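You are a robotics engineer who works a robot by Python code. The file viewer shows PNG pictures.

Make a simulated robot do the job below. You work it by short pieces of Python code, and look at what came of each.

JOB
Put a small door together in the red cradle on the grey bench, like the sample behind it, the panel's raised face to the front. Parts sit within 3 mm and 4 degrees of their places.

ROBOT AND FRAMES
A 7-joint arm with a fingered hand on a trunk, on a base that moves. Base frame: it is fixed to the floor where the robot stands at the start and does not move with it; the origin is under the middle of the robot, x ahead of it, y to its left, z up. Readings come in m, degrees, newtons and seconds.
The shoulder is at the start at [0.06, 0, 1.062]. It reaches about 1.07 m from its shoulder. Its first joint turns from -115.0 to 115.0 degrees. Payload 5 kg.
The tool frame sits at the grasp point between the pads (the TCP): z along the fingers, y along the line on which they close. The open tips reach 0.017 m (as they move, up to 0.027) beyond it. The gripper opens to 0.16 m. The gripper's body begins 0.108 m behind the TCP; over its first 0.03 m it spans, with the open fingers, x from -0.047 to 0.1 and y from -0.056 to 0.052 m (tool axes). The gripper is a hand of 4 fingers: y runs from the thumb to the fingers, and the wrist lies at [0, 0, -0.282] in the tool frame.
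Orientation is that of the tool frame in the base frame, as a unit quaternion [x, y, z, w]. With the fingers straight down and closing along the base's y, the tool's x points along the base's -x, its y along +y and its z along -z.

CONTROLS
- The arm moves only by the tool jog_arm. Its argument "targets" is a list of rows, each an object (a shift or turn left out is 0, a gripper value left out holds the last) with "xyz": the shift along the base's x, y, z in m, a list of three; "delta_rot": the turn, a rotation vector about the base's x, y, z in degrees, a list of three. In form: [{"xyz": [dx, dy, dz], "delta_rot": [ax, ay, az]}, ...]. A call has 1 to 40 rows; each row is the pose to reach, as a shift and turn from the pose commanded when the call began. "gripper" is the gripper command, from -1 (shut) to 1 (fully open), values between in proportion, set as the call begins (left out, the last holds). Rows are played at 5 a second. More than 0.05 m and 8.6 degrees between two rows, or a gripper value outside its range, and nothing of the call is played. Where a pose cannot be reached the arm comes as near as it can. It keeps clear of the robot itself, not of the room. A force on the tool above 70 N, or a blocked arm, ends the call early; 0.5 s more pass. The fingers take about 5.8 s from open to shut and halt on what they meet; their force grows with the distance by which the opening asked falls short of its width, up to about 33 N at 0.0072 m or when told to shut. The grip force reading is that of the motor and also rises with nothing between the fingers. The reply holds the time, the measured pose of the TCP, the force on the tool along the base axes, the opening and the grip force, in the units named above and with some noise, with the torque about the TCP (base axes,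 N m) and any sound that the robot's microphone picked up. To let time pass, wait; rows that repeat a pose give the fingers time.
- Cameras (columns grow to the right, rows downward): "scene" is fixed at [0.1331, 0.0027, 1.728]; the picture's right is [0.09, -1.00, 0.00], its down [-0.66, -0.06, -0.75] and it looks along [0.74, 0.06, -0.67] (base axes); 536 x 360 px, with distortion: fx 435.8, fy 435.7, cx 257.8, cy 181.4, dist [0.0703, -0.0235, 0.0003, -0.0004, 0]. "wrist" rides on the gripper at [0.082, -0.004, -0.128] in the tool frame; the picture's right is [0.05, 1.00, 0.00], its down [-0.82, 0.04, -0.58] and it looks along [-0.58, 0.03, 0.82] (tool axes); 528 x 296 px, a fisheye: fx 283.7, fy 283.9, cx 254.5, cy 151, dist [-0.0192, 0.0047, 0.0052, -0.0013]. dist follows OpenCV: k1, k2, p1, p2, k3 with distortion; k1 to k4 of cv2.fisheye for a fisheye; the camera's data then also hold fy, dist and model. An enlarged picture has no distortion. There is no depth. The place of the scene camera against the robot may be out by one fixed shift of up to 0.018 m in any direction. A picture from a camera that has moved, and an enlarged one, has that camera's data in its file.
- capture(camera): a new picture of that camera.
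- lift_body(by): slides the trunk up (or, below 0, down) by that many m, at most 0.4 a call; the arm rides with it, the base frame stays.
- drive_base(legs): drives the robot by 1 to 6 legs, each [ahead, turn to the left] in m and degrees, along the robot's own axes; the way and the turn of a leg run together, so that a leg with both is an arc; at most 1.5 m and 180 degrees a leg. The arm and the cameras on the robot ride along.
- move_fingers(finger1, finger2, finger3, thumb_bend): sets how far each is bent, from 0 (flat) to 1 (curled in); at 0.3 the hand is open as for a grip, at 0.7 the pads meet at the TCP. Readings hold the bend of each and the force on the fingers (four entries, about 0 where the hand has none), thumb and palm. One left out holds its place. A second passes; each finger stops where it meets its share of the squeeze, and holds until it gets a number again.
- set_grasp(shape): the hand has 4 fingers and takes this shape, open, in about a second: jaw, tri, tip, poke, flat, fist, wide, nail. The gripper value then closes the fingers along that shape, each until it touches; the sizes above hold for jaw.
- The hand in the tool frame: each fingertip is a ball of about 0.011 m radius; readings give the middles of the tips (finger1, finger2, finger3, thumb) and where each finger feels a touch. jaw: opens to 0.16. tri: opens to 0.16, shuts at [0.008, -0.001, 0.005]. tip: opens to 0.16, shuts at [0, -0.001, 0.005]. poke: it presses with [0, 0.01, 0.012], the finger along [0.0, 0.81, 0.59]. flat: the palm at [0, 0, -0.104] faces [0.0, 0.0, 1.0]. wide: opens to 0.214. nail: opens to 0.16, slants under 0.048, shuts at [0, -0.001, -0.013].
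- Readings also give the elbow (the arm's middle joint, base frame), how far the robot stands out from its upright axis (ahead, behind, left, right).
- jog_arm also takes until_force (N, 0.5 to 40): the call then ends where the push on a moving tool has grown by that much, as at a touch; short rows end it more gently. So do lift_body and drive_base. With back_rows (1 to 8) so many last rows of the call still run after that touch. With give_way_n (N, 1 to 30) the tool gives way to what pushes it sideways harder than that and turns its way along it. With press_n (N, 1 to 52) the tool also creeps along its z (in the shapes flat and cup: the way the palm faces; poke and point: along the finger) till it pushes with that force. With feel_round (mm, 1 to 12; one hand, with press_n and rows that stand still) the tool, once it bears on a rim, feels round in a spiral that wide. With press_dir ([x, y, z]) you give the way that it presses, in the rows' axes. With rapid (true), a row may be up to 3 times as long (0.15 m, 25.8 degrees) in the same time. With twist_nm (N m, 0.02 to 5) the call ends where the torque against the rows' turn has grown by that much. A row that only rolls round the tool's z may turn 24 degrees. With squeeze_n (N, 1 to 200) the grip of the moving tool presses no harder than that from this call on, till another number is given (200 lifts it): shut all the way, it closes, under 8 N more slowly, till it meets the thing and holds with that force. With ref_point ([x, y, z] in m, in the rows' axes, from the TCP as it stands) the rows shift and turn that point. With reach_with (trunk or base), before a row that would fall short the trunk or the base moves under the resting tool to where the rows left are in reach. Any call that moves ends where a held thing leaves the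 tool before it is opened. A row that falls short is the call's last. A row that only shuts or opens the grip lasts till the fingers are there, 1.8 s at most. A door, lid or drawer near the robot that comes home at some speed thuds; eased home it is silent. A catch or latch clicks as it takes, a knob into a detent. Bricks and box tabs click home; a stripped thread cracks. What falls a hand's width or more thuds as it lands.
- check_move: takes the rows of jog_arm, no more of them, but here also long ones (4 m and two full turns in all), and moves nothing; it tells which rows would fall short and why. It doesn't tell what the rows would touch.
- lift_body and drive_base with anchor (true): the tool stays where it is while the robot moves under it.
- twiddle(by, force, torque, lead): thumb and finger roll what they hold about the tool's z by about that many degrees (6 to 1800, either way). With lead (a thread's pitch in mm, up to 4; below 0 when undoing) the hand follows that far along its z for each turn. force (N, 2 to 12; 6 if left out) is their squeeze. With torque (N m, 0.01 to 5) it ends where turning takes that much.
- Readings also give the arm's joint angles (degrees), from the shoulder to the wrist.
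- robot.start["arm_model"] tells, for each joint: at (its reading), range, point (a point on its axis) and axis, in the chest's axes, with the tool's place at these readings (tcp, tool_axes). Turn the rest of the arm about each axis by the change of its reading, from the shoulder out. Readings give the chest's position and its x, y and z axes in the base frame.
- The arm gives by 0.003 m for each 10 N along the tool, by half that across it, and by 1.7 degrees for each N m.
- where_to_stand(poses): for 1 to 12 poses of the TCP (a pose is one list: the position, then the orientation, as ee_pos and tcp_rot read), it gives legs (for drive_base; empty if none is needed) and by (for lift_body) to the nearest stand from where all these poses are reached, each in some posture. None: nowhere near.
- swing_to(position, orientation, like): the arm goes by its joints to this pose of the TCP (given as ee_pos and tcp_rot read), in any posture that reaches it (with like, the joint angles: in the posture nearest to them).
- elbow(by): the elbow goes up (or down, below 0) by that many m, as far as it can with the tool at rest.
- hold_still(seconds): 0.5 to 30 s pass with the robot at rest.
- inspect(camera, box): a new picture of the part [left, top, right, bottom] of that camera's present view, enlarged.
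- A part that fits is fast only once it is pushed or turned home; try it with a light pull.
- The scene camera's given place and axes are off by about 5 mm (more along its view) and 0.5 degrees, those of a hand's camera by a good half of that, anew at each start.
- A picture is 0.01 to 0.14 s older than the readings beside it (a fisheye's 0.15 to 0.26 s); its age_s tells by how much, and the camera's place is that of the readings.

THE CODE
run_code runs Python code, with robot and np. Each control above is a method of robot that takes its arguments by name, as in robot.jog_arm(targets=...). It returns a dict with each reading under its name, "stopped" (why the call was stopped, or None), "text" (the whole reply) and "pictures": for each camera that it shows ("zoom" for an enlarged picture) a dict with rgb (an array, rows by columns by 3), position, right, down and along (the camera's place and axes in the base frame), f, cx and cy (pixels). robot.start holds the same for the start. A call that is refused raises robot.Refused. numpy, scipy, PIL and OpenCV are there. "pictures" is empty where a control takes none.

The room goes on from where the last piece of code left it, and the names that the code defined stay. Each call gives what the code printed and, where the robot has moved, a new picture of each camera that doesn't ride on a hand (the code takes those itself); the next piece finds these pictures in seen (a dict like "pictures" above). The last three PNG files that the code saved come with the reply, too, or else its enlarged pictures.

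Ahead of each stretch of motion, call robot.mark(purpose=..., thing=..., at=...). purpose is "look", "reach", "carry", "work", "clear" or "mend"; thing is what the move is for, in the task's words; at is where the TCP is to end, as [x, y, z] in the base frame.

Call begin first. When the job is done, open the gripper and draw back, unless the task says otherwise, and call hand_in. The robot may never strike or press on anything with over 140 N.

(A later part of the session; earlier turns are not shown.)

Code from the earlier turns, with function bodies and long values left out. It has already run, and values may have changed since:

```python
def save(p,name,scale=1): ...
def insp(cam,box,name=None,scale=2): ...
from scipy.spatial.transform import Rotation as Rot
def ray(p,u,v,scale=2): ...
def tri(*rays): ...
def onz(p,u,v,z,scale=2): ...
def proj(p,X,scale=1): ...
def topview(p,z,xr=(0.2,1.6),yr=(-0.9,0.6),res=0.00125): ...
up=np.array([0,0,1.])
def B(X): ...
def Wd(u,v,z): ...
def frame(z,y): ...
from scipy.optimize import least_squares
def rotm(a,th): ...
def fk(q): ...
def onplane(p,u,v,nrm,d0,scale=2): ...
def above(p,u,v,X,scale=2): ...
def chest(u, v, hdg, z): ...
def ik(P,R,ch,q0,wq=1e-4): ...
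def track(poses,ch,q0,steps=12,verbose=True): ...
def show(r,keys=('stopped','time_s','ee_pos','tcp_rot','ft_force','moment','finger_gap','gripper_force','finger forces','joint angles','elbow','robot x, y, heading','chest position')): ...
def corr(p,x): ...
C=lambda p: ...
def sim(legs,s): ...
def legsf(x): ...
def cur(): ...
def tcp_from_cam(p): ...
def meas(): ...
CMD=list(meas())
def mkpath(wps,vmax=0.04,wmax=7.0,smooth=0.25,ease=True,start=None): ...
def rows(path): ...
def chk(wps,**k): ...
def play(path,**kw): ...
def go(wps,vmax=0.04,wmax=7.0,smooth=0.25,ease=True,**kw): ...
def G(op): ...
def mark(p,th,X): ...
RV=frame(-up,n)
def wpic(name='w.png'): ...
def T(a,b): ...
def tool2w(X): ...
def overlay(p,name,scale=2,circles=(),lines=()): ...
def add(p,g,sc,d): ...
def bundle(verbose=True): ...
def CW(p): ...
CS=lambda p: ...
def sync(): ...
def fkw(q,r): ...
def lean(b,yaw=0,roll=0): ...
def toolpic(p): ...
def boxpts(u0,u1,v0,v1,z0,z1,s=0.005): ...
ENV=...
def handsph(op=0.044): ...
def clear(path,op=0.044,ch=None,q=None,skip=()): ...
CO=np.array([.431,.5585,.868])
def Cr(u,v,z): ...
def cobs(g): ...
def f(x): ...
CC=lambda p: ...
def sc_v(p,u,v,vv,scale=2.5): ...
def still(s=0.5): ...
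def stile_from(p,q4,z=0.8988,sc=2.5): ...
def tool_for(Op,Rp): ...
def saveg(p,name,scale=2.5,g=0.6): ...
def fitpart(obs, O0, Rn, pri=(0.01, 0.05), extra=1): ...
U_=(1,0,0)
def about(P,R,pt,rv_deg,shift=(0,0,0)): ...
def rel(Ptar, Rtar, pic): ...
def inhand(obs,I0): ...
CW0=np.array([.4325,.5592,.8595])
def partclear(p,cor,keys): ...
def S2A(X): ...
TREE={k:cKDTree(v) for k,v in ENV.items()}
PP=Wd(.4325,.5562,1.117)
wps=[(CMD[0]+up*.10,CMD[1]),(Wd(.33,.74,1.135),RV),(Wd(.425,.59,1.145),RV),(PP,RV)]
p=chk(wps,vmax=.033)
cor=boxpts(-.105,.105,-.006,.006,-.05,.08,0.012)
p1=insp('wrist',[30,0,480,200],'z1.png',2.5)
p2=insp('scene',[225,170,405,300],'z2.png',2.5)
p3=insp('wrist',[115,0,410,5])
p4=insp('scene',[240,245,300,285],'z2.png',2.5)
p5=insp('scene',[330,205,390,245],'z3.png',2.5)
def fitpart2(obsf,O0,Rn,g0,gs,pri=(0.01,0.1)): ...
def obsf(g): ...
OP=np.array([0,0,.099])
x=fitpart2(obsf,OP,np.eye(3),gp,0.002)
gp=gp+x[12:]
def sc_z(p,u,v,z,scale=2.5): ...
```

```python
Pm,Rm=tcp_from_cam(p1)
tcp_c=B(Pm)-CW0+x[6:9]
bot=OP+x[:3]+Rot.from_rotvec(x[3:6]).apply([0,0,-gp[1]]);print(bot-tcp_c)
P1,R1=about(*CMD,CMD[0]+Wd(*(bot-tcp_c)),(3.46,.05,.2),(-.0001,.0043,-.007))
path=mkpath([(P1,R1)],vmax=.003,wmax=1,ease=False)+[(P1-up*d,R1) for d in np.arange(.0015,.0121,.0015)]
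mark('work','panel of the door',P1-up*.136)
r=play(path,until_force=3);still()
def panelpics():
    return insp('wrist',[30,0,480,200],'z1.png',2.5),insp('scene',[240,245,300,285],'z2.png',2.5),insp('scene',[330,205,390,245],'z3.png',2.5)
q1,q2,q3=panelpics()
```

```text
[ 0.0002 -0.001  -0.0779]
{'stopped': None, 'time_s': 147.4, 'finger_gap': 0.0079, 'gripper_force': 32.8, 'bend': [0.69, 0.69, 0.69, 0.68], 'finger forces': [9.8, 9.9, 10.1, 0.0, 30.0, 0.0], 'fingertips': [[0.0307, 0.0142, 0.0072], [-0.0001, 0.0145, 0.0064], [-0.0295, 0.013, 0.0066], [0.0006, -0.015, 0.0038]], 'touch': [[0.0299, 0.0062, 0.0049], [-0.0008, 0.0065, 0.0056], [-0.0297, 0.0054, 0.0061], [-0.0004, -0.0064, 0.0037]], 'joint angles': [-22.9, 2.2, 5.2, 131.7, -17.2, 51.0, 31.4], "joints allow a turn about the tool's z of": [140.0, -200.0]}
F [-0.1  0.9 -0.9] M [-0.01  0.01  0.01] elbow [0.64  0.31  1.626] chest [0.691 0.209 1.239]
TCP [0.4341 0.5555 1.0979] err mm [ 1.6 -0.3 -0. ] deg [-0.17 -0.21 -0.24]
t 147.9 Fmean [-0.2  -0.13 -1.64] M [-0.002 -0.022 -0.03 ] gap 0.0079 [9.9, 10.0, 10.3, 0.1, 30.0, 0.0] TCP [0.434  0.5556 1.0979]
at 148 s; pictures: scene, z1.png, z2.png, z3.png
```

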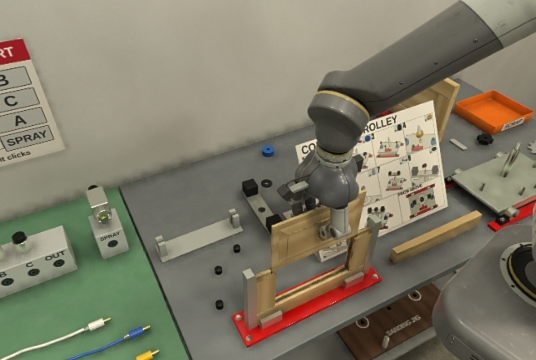

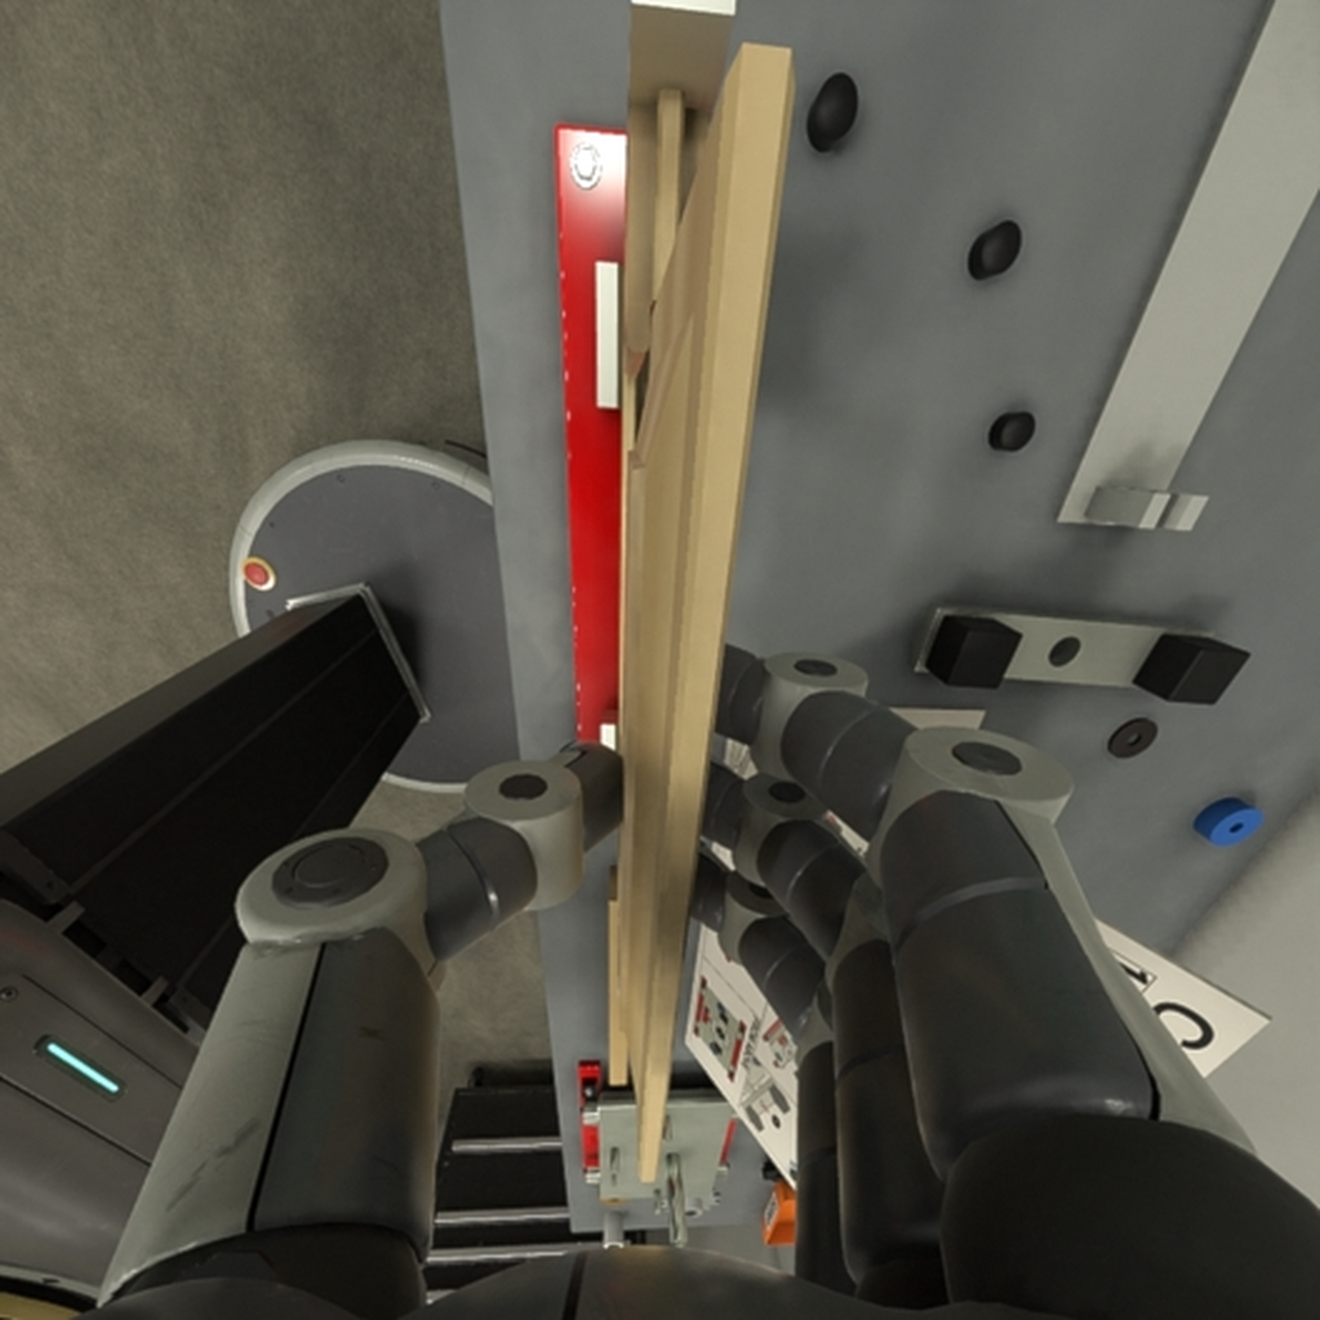

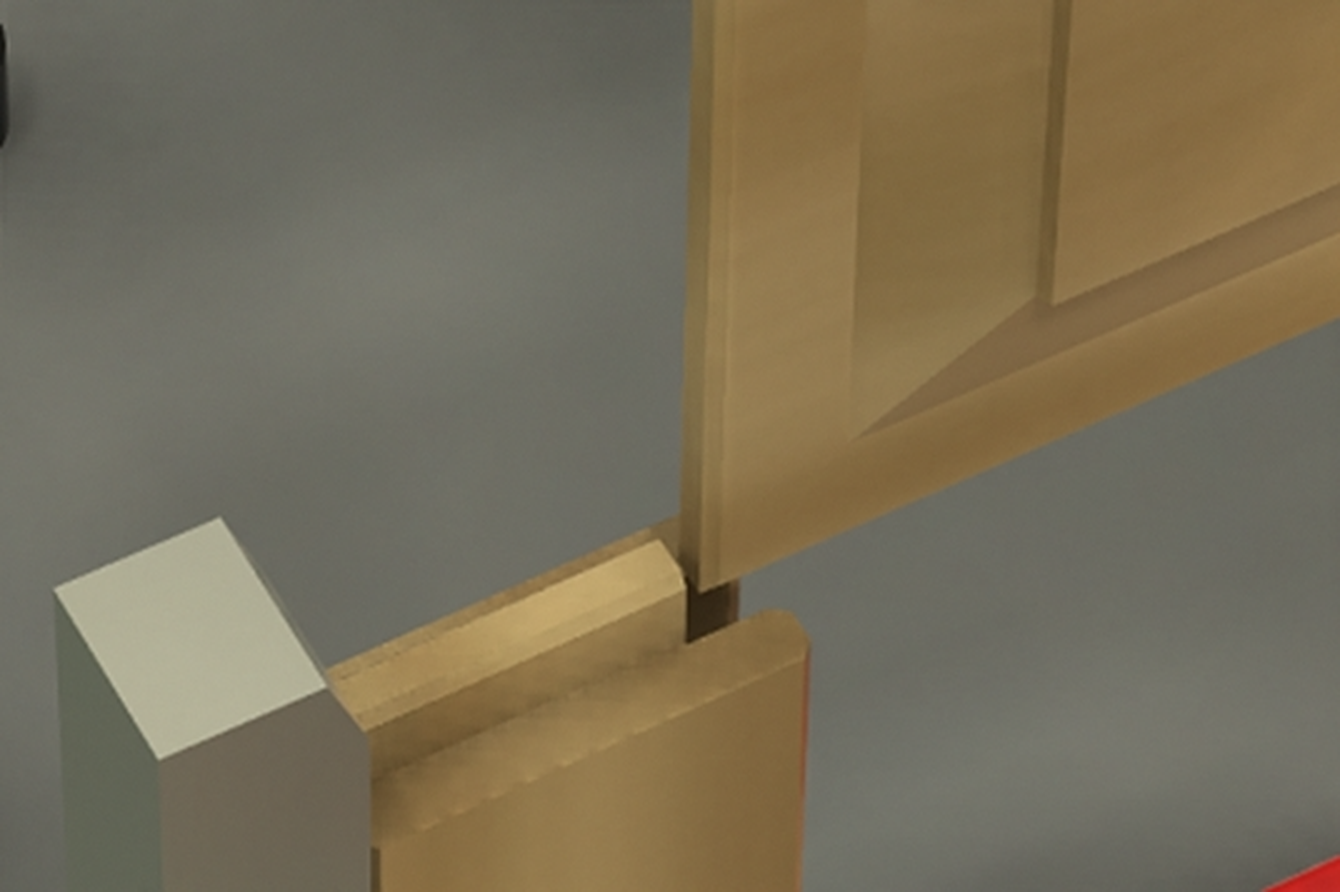

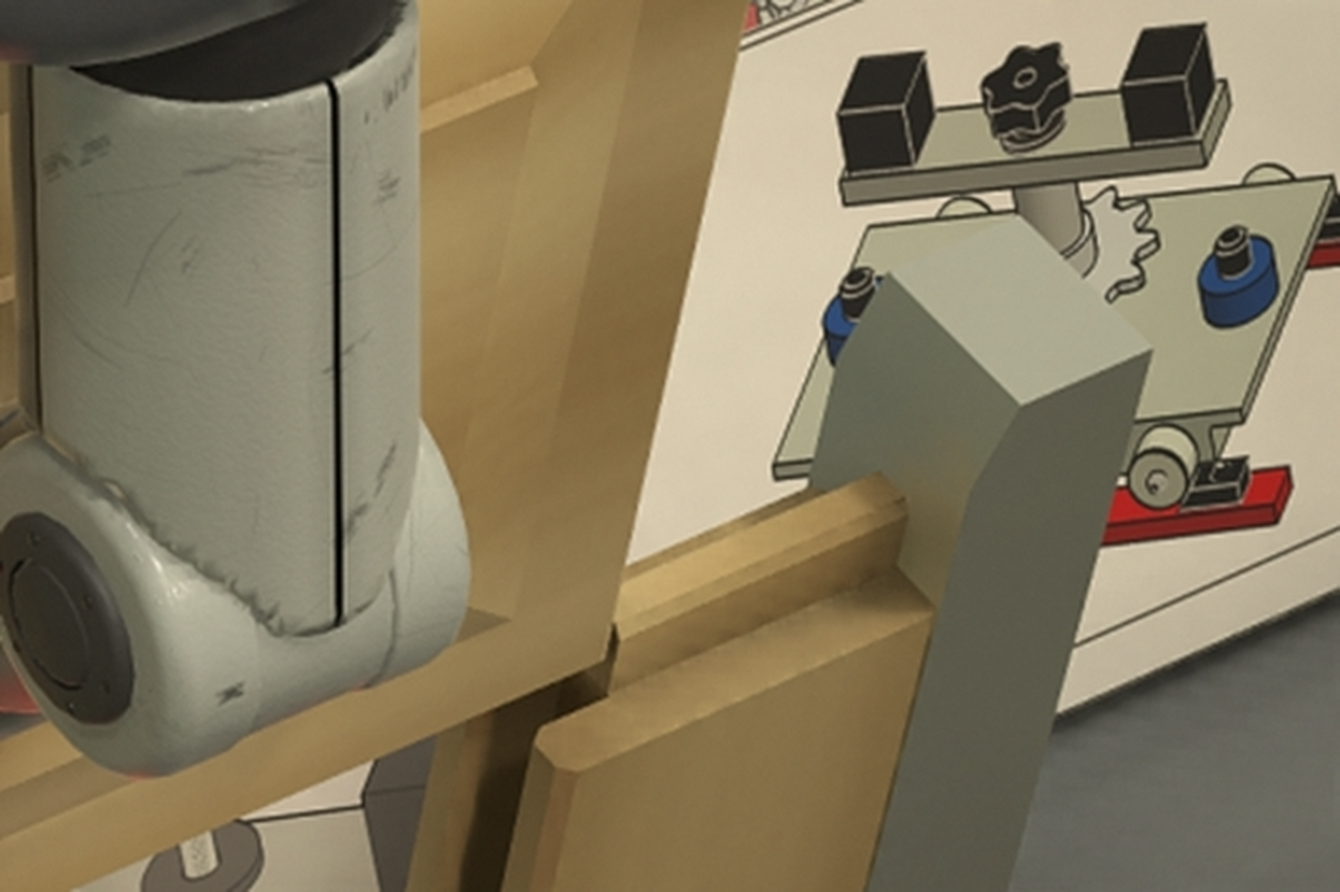

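```python
P1,R1=CMD
ds=np.r_[np.arange(.0015,.0106,.0015),.013,.017,np.arange(.022,.113,.005),.115]
z0=meas()[0][2]
r=play([(P1-up*d,R1) for d in ds],until_force=4);still();print(z0-meas()[0][2])
q4_=insp('wrist',[30,0,480,200],'z1.png',2.5);q5=insp('scene',[220,205,400,335],'z2.png',2.5)
```

```text
{'stopped': None, 'time_s': 154.0, 'finger_gap': 0.008, 'gripper_force': 33.0, 'bend': [0.69, 0.69, 0.69, 0.68], 'finger forces': [10.5, 10.3, 10.5, 0.0, 31.4, 0.0], 'fingertips': [[0.03, 0.0133, 0.0055], [0.0009, 0.013, 0.0057], [-0.0295, 0.013, 0.0066], [0.0006, -0.015, 0.0038]], 'touch': [[0.0299, 0.0067, 0.0056], [-0.0005, 0.0066, 0.0064], [-0.0306, 0.0058, 0.0059], [-0.0001, -0.0055, 0.0037]], 'joint angles': [-24.3, 17.2, 3.9, 135.9, -15.9, 28.9, 42.4], "joints allow a turn about the tool's z of": [240.0, -250.0]}
F [-0.6 -0.8 -1.1] M [-0.05 -0.02  0.  ] elbow [0.581 0.386 1.598] chest [0.691 0.209 1.239]
TCP [0.4333 0.5546 0.9834] err mm [ 0.8 -1.2  0.4] deg [-0.2  -0.34 -0.27]
t 154.5 Fmean [ 0.4   0.03 -1.21] M [-0.031  0.008 -0.03 ] gap 0.008 [10.4, 10.3, 10.6, 0.0, 31.4, 0.1] TCP [0.4334 0.5545 0.9829]
0.1149319442503356
at 155 s; pictures: scene, z1.png, z2.png
```

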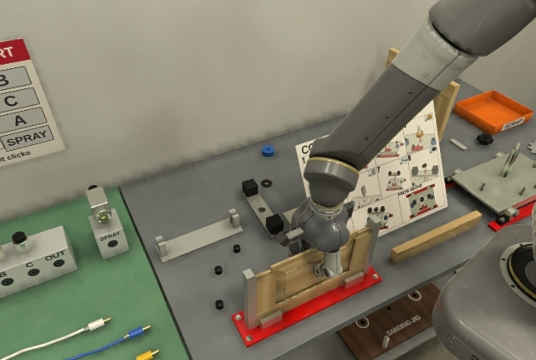

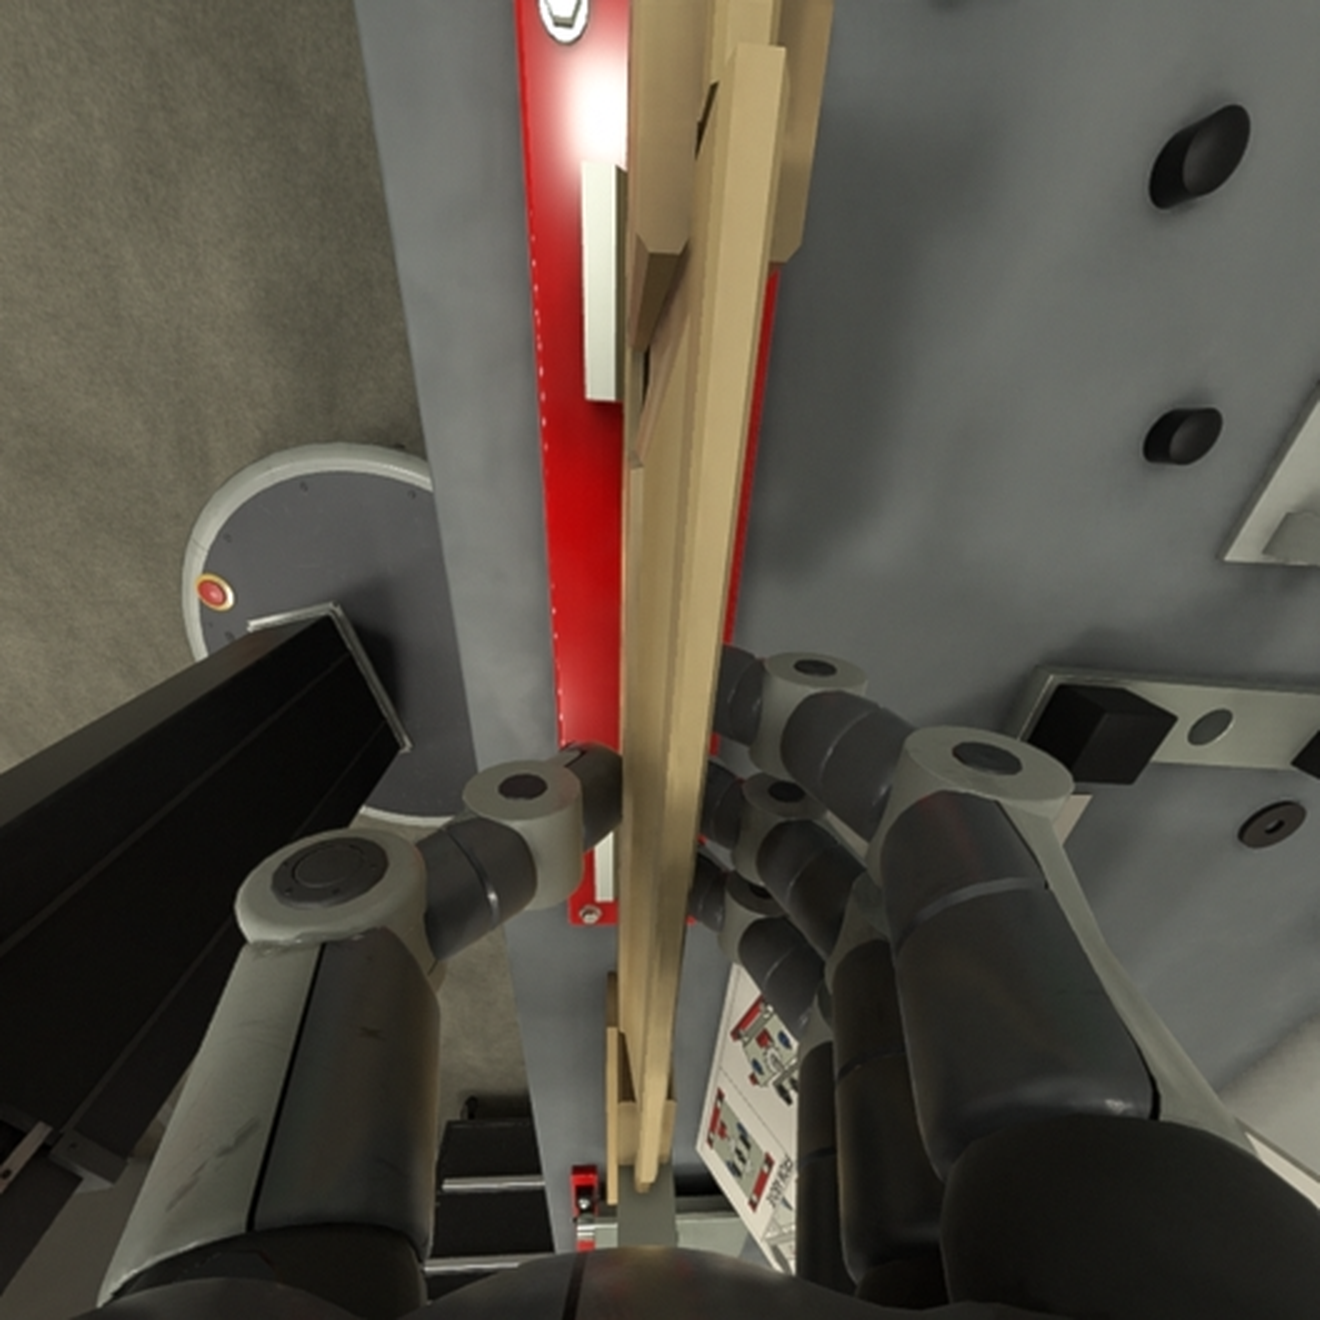

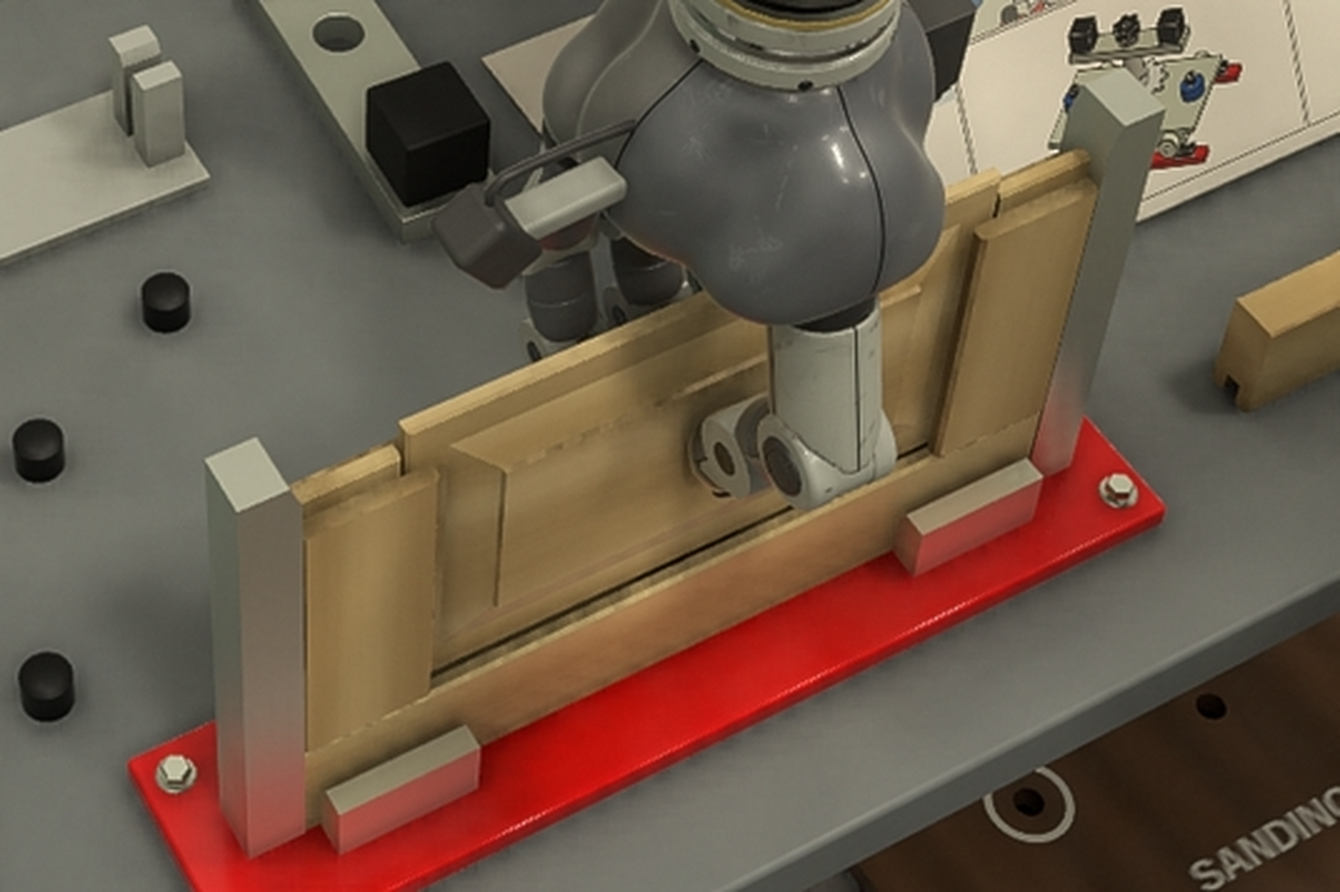

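```python
import inspect as _i
print(B(CMD[0]),CMD[1])
```

```text
[0.4325 0.5558 0.9829] Rotation.from_matrix(array([[-0.5432,  0.8381,  0.0503],
                            [ 0.8396,  0.5422,  0.0334],
                            [ 0.0008,  0.0604, -0.9982]]))
at 155 s; pictures: none, as the robot has not moved
```

```python
mark('work','panel',CMD[0]-up*0.010)
r=play([(CMD[0]-up*d,CMD[1]) for d in np.arange(.0015,.016,.0015)],until_force=10)
still()
pa=insp('scene',[220,205,400,335],'a.png',2.5)
pl=insp('scene',[240,245,300,285],'b.png',2.5)
pr=insp('scene',[330,205,390,245],'c.png',2.5)
```

```text
{'stopped': "stopped in row 10: the force on the tool changed by as much as was asked; the commanded pose now lies on the row's line, as far along as the tool got", 'time_s': 157.3, 'finger_gap': 0.0084, 'gripper_force': 33.1, 'bend': [0.69, 0.69, 0.69, 0.68], 'finger forces': [11.0, 10.3, 11.2, 0.1, 32.5, 0.1], 'fingertips': [[0.03, 0.0133, 0.0055], [0.0009, 0.013, 0.0057], [-0.0295, 0.013, 0.0066], [0.0006, -0.015, 0.0038]], 'touch': [[0.0303, 0.0054, 0.0051], [0.0, 0.0058, 0.006], [-0.0293, 0.0064, 0.0047], [-0.0003, -0.0056, 0.0042]], 'joint angles': [-24.7, 18.8, 3.5, 136.0, -15.9, 26.9, 43.5], "joints allow a turn about the tool's z of": [240.0, -250.0], 'stopped in row 10': "the force on the tool changed by as much as was asked; the commanded pose now lies on the row's line, as far along as the tool got"}
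F [ 0.3 -0.1  0.1] M [-0.02 -0.01  0.01] elbow [0.572 0.394 1.592] chest [0.691 0.209 1.239]
TCP [0.4319 0.5552 0.9729] err mm [-0.6 -0.6  4.9] deg [-0.16 -0.19 -0.4 ]
t 157.8 Fmean [0.14 0.22 0.34] M [ 0.031 -0.008 -0.01 ] gap 0.0084 [11.0, 10.4, 11.2, 0.1, 32.3, 0.1] TCP [0.432  0.5551 0.9729]
at 158 s; pictures: scene, a.png, b.png, c.png
```

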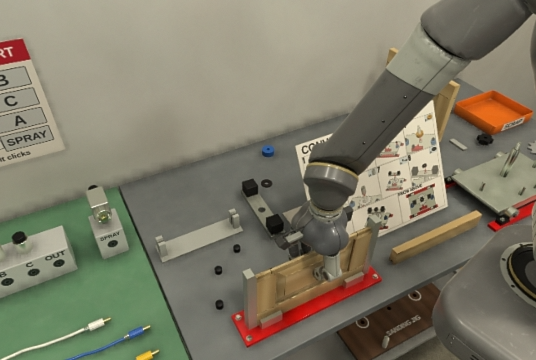

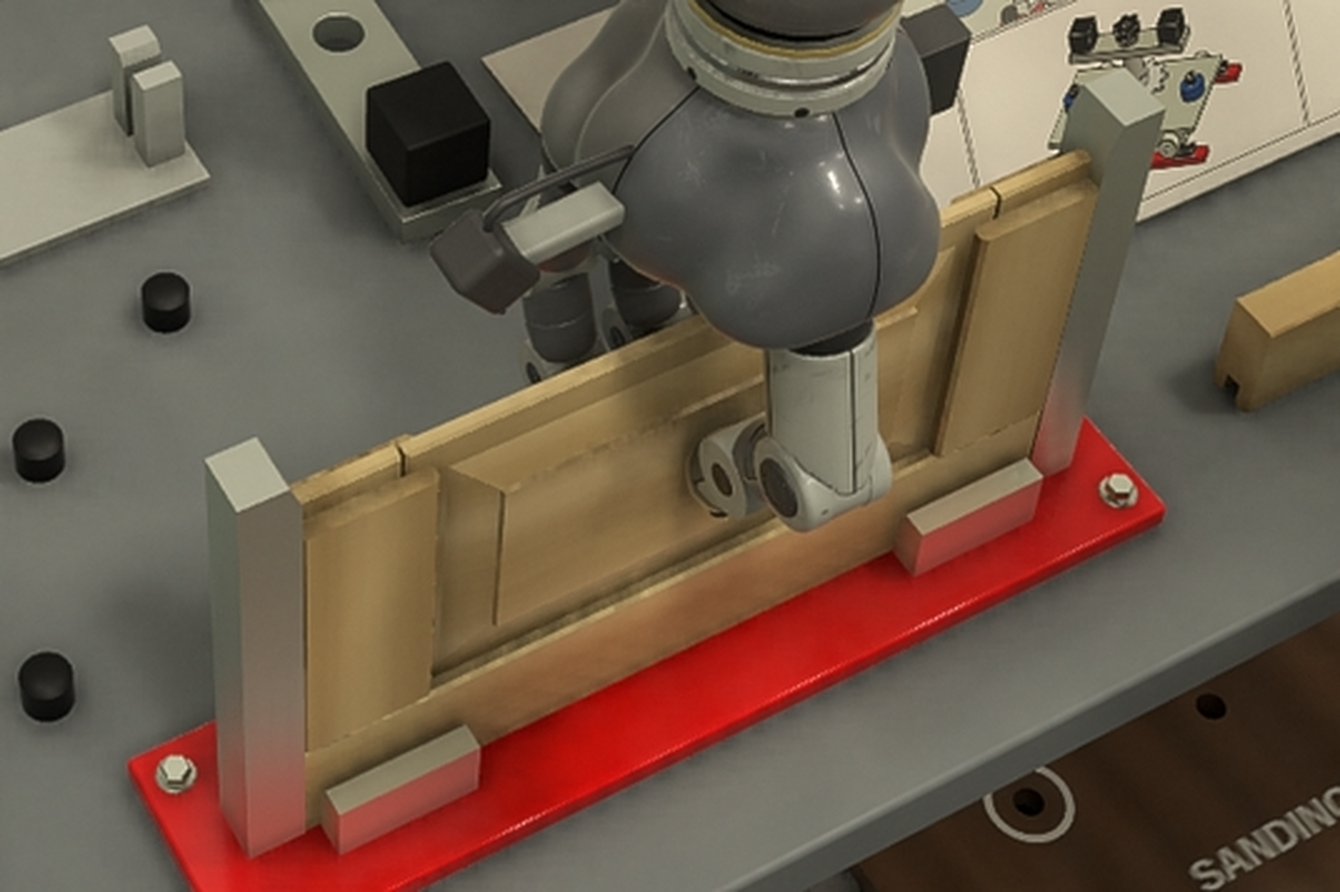

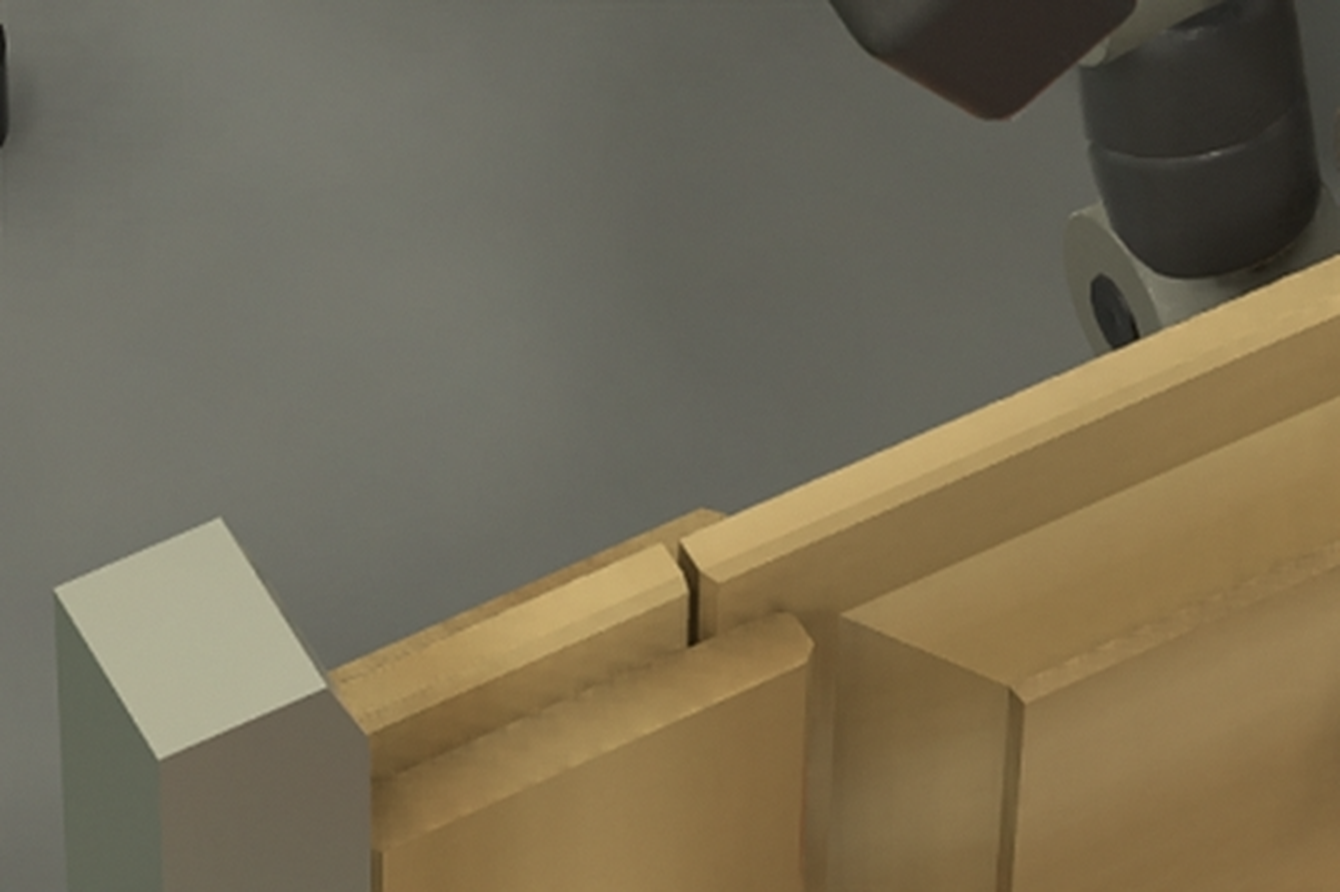

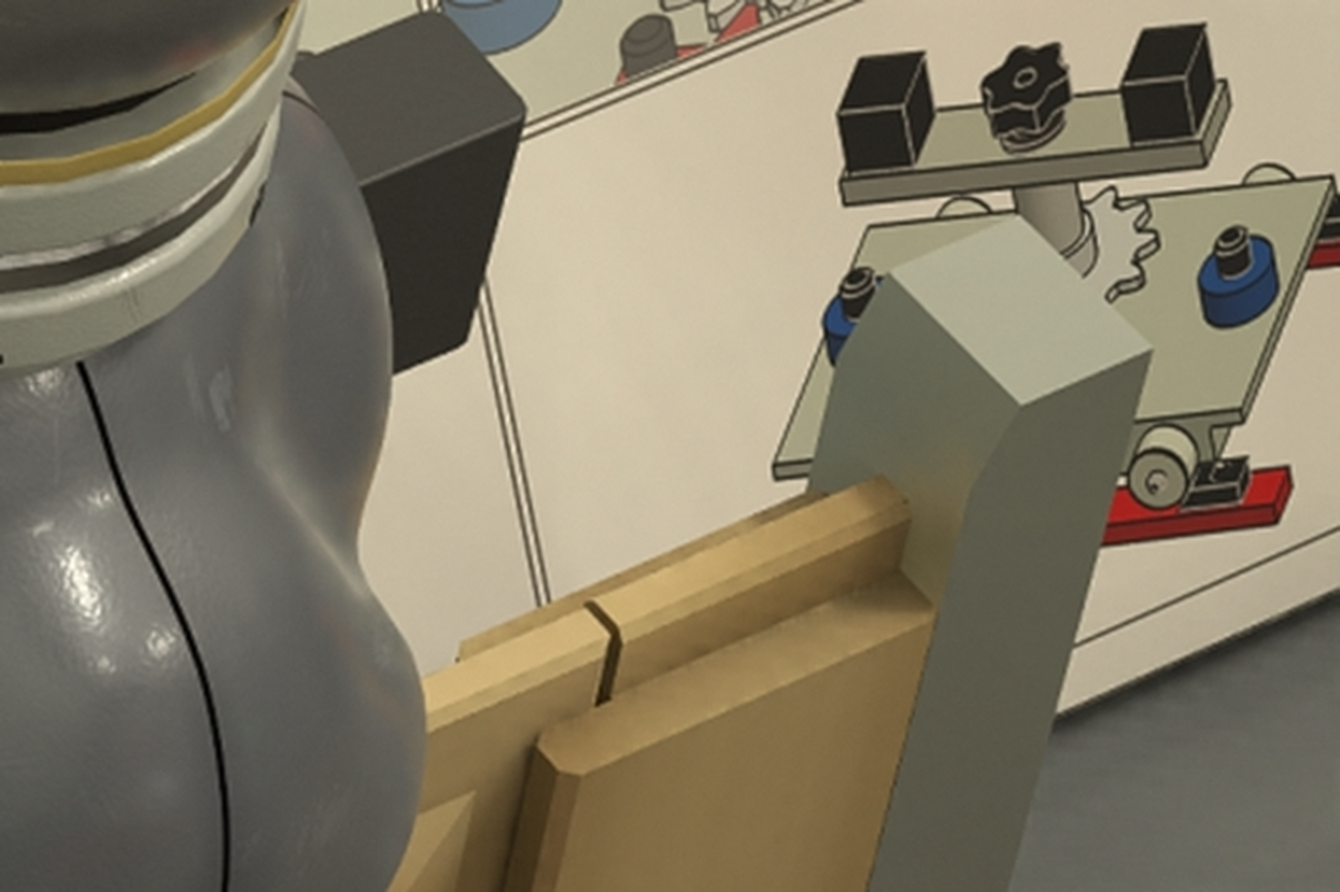

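```python
pb=insp('scene',[385,200,490,270],'a.png',2.5)
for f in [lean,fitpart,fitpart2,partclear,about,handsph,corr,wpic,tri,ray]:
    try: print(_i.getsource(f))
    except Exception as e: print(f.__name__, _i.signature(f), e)
print(TREE.keys()); print(B(RV.apply([1,0,0])),B(RV.apply([0,1,0])),B(RV.apply([0,0,1])))
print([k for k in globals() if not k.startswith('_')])
```

```text
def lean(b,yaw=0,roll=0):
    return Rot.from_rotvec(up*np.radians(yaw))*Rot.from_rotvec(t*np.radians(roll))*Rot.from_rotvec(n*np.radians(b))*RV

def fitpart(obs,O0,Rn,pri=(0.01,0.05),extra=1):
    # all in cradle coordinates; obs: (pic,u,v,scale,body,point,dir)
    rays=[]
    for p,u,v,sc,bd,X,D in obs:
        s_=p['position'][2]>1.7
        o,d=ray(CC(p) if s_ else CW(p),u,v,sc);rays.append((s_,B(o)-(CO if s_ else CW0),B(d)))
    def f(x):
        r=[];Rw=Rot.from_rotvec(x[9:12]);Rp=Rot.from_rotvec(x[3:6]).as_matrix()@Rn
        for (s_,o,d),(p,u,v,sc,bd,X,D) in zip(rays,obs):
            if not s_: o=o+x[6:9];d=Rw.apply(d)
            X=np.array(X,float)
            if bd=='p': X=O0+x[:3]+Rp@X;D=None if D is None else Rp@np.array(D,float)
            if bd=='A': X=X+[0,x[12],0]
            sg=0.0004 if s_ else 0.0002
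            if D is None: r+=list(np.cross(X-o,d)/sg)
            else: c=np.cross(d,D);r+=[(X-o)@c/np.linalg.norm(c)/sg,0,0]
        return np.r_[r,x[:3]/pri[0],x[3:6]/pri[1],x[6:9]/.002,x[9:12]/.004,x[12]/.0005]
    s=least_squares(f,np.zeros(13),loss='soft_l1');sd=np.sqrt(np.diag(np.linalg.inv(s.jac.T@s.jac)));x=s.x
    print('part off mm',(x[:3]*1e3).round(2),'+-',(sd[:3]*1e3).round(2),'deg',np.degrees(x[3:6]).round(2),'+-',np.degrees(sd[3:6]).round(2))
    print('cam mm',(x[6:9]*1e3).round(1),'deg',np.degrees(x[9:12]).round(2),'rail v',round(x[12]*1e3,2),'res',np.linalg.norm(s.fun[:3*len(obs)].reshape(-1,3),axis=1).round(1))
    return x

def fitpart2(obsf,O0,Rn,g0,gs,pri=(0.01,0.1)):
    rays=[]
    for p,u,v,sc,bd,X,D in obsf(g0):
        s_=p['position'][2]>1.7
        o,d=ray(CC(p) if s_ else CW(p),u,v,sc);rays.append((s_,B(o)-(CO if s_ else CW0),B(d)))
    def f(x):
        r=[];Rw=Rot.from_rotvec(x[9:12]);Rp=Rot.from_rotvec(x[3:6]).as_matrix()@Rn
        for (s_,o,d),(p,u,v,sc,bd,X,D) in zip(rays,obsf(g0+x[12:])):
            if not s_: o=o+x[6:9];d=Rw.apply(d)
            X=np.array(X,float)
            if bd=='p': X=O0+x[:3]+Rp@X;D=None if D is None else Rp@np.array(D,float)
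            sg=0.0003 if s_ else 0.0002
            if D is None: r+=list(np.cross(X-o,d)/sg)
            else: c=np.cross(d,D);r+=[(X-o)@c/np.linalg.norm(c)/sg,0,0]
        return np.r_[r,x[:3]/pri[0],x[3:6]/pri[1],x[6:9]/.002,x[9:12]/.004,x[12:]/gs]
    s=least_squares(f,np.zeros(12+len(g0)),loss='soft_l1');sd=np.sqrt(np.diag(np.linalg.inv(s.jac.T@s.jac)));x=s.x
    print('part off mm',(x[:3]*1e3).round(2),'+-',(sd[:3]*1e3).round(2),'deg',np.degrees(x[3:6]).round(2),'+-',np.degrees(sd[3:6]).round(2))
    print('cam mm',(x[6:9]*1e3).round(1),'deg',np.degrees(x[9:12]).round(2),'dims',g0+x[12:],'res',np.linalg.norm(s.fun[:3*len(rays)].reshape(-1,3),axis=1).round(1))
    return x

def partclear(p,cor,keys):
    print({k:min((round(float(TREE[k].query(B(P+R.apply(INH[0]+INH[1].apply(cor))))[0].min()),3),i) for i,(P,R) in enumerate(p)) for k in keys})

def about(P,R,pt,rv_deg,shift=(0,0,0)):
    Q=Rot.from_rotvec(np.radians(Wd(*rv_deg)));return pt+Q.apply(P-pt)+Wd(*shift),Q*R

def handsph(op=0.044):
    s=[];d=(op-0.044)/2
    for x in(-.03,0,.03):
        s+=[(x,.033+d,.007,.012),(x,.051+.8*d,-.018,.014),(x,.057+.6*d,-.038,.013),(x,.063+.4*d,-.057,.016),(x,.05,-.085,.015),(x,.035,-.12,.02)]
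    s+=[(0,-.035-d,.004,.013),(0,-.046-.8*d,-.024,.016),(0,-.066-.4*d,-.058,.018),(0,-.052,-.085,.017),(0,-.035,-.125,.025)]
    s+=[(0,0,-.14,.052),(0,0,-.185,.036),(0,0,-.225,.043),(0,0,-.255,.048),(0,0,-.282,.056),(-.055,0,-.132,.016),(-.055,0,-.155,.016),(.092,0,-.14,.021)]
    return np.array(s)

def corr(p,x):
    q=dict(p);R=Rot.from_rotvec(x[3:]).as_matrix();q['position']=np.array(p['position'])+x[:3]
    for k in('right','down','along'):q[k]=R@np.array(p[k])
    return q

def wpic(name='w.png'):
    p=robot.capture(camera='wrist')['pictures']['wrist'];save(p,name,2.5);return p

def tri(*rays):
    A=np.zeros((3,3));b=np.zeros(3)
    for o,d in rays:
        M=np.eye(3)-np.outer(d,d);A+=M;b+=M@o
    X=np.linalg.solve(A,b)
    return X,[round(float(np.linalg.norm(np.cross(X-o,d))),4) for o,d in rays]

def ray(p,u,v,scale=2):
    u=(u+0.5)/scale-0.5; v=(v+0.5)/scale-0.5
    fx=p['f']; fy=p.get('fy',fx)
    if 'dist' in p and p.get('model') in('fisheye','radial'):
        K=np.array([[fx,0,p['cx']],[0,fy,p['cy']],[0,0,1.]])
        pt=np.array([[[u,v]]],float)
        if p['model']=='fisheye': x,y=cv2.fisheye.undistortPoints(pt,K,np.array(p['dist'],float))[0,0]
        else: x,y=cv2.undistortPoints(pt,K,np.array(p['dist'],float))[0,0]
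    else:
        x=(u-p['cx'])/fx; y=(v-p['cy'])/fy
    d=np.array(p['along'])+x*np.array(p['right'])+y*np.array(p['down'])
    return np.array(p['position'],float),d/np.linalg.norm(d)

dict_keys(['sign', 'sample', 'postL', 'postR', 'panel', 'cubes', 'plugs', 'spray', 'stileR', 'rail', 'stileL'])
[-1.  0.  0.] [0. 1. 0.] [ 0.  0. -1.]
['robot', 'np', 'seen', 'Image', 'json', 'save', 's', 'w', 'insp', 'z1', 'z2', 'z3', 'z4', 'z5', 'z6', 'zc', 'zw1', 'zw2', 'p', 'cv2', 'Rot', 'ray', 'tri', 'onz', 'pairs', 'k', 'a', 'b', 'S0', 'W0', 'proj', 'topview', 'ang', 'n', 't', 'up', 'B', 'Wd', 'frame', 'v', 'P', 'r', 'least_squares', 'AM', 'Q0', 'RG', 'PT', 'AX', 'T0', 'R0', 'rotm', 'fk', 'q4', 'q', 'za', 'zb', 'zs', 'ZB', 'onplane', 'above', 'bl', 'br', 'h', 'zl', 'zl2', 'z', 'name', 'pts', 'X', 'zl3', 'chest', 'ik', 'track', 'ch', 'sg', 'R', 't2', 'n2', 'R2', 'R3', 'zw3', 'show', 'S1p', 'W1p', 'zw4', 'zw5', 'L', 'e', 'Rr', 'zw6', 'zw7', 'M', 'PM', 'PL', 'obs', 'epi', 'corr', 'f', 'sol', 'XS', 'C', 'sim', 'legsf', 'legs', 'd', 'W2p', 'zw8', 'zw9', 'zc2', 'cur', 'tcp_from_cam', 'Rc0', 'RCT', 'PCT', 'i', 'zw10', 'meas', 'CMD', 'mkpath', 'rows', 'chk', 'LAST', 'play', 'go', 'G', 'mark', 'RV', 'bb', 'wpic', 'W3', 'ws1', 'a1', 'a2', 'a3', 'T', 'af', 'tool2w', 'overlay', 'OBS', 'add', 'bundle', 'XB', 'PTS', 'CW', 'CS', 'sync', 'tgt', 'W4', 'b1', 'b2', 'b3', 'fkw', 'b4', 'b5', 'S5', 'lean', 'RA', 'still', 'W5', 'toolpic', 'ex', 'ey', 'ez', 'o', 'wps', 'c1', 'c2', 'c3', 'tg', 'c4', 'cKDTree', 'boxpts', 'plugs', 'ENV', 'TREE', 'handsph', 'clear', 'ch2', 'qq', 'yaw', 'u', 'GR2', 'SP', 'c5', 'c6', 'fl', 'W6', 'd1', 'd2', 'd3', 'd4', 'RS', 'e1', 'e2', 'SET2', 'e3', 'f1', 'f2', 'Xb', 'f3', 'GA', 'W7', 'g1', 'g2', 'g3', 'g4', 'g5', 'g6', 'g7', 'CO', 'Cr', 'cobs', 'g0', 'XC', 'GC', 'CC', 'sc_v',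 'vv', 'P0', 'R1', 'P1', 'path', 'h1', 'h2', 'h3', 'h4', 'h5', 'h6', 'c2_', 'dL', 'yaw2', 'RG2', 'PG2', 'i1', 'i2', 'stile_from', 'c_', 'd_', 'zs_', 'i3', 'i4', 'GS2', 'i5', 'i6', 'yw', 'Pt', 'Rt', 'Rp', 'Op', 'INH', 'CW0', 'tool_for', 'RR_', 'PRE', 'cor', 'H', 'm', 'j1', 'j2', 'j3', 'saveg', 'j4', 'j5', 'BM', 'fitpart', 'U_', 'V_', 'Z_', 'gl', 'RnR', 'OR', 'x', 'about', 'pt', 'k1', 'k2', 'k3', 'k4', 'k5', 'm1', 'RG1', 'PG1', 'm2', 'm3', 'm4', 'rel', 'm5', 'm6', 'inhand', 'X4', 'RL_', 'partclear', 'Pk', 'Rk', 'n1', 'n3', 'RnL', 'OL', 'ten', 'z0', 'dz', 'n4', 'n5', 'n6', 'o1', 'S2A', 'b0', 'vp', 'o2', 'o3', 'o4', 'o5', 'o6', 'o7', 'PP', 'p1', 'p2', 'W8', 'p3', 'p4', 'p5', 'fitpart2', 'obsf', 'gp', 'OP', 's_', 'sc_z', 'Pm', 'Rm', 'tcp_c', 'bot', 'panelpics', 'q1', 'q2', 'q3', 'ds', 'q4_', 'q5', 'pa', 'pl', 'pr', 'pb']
at 158 s; pictures: a.png
```

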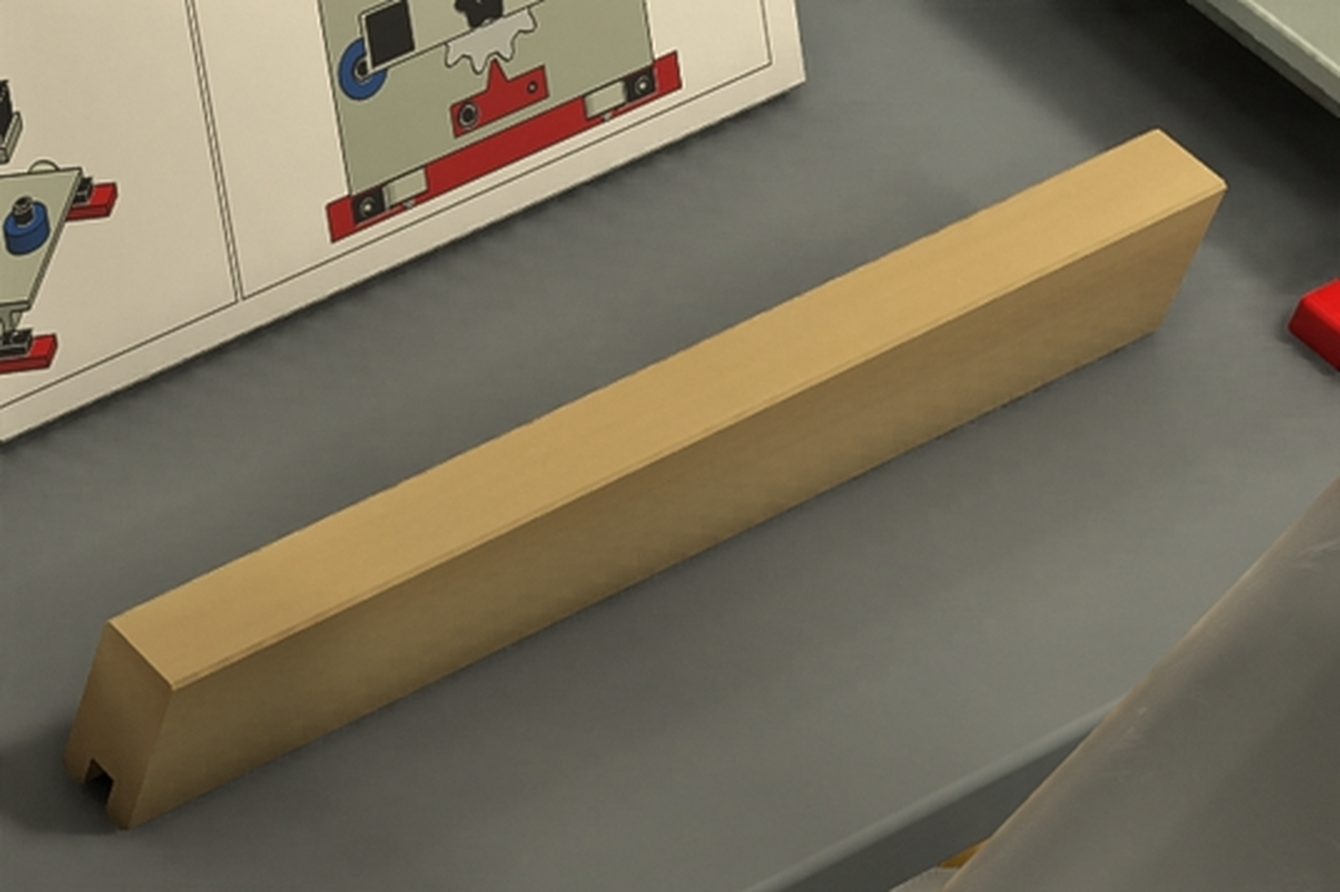

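```python
cs=[sc_z(pb,u,v,0.035) for u,v in [(108,622),(173,688),(1157,128),(1226,186)]]
for c in cs: print(c+CW0)
cb=np.mean(cs,0)+CW0;print('centre',cb,'len',np.linalg.norm((cs[2]+cs[3]-cs[0]-cs[1])/2),'yaw',np.degrees(np.arctan2((cs[2]+cs[3]-cs[0]-cs[1])[1],(cs[2]+cs[3]-cs[0]-cs[1])[0])))
print([sc_z(pb,u,v,-0.01)+CW0 for u,v in [(130,828),(1156,329),(3,440),(804,82)]])
print({k:(np.min(v,0).round(3),np.max(v,0).round(3)) for k,v in ENV.items()})
b0=B(CMD[0])
wps=[(Wd(b0[0],b0[1],1.075),CMD[1]),(Wd(0.64,0.553,1.085),RV),(Wd(0.807,0.553,1.02),RV),(Wd(0.807,0.553,0.886),RV)]
path=chk(wps,vmax=0.04,wmax=7,smooth=0.12);clear(path,0.044)
```

```text
[0.6677 0.5601 0.8945]
[0.6678 0.542  0.8945]
[0.9476 0.5607 0.8945]
[0.9469 0.5422 0.8945]
centre [0.8075 0.5512 0.8945] len 0.27949202218979724 yaw 0.09120534207867195
[array([0.6701, 0.5431, 0.8495]), array([0.9485, 0.5433, 0.8495]), array([0.7137, 0.6327, 0.8495]), array([0.9383, 0.6322, 0.8495])]
{'sign': (array([0.511, 0.629, 0.853]), array([0.934, 0.781, 1.115])), 'sample': (array([1.075, 0.828, 0.853]), array([1.098, 1.11 , 1.091])), 'postL': (array([0.271, 0.547, 0.853]), array([0.291, 0.567, 1.043])), 'postR': (array([0.571, 0.547, 0.853]), array([0.591, 0.567, 1.043])), 'panel': (array([0.172, 0.825, 0.853]), array([0.381, 0.84 , 0.988])), 'cubes': (array([0.447, 0.755, 0.853]), array([0.483, 0.95 , 0.898])), 'plugs': (array([0.231, 0.625, 0.853]), array([0.353, 0.77 , 0.867])), 'spray': (array([0.04 , 0.88 , 0.853]), array([0.12 , 1.   , 0.993])), 'stileR': (array([0.526, 0.549, 0.86 ]), array([0.572, 0.569, 1.022])), 'rail': (array([0.29 , 0.549, 0.86 ]), array([0.572, 0.569, 0.903])), 'stileL': (array([0.291, 0.549, 0.86 ]), array([0.337, 0.569, 1.024]))}
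18 rows every row is in reach
fingertips at the last pose, as now bent (base frame): [[0.898, -0.349, 0.879], [0.914, -0.374, 0.879], [0.93, -0.399, 0.879], [0.89, -0.39, 0.882]]
ikerr 0.000 [ 33.  30.  -6. 143.  23.   8. -51.] {'sign': (0.033, 17, 13), 'postR': (0.026, 6, 0), 'stileR': (0.042, 4, 0), 'stileL': (0.056, 1, 12), 'bench': (0.009, 17, 0)}
at 158 s; pictures: scene
```

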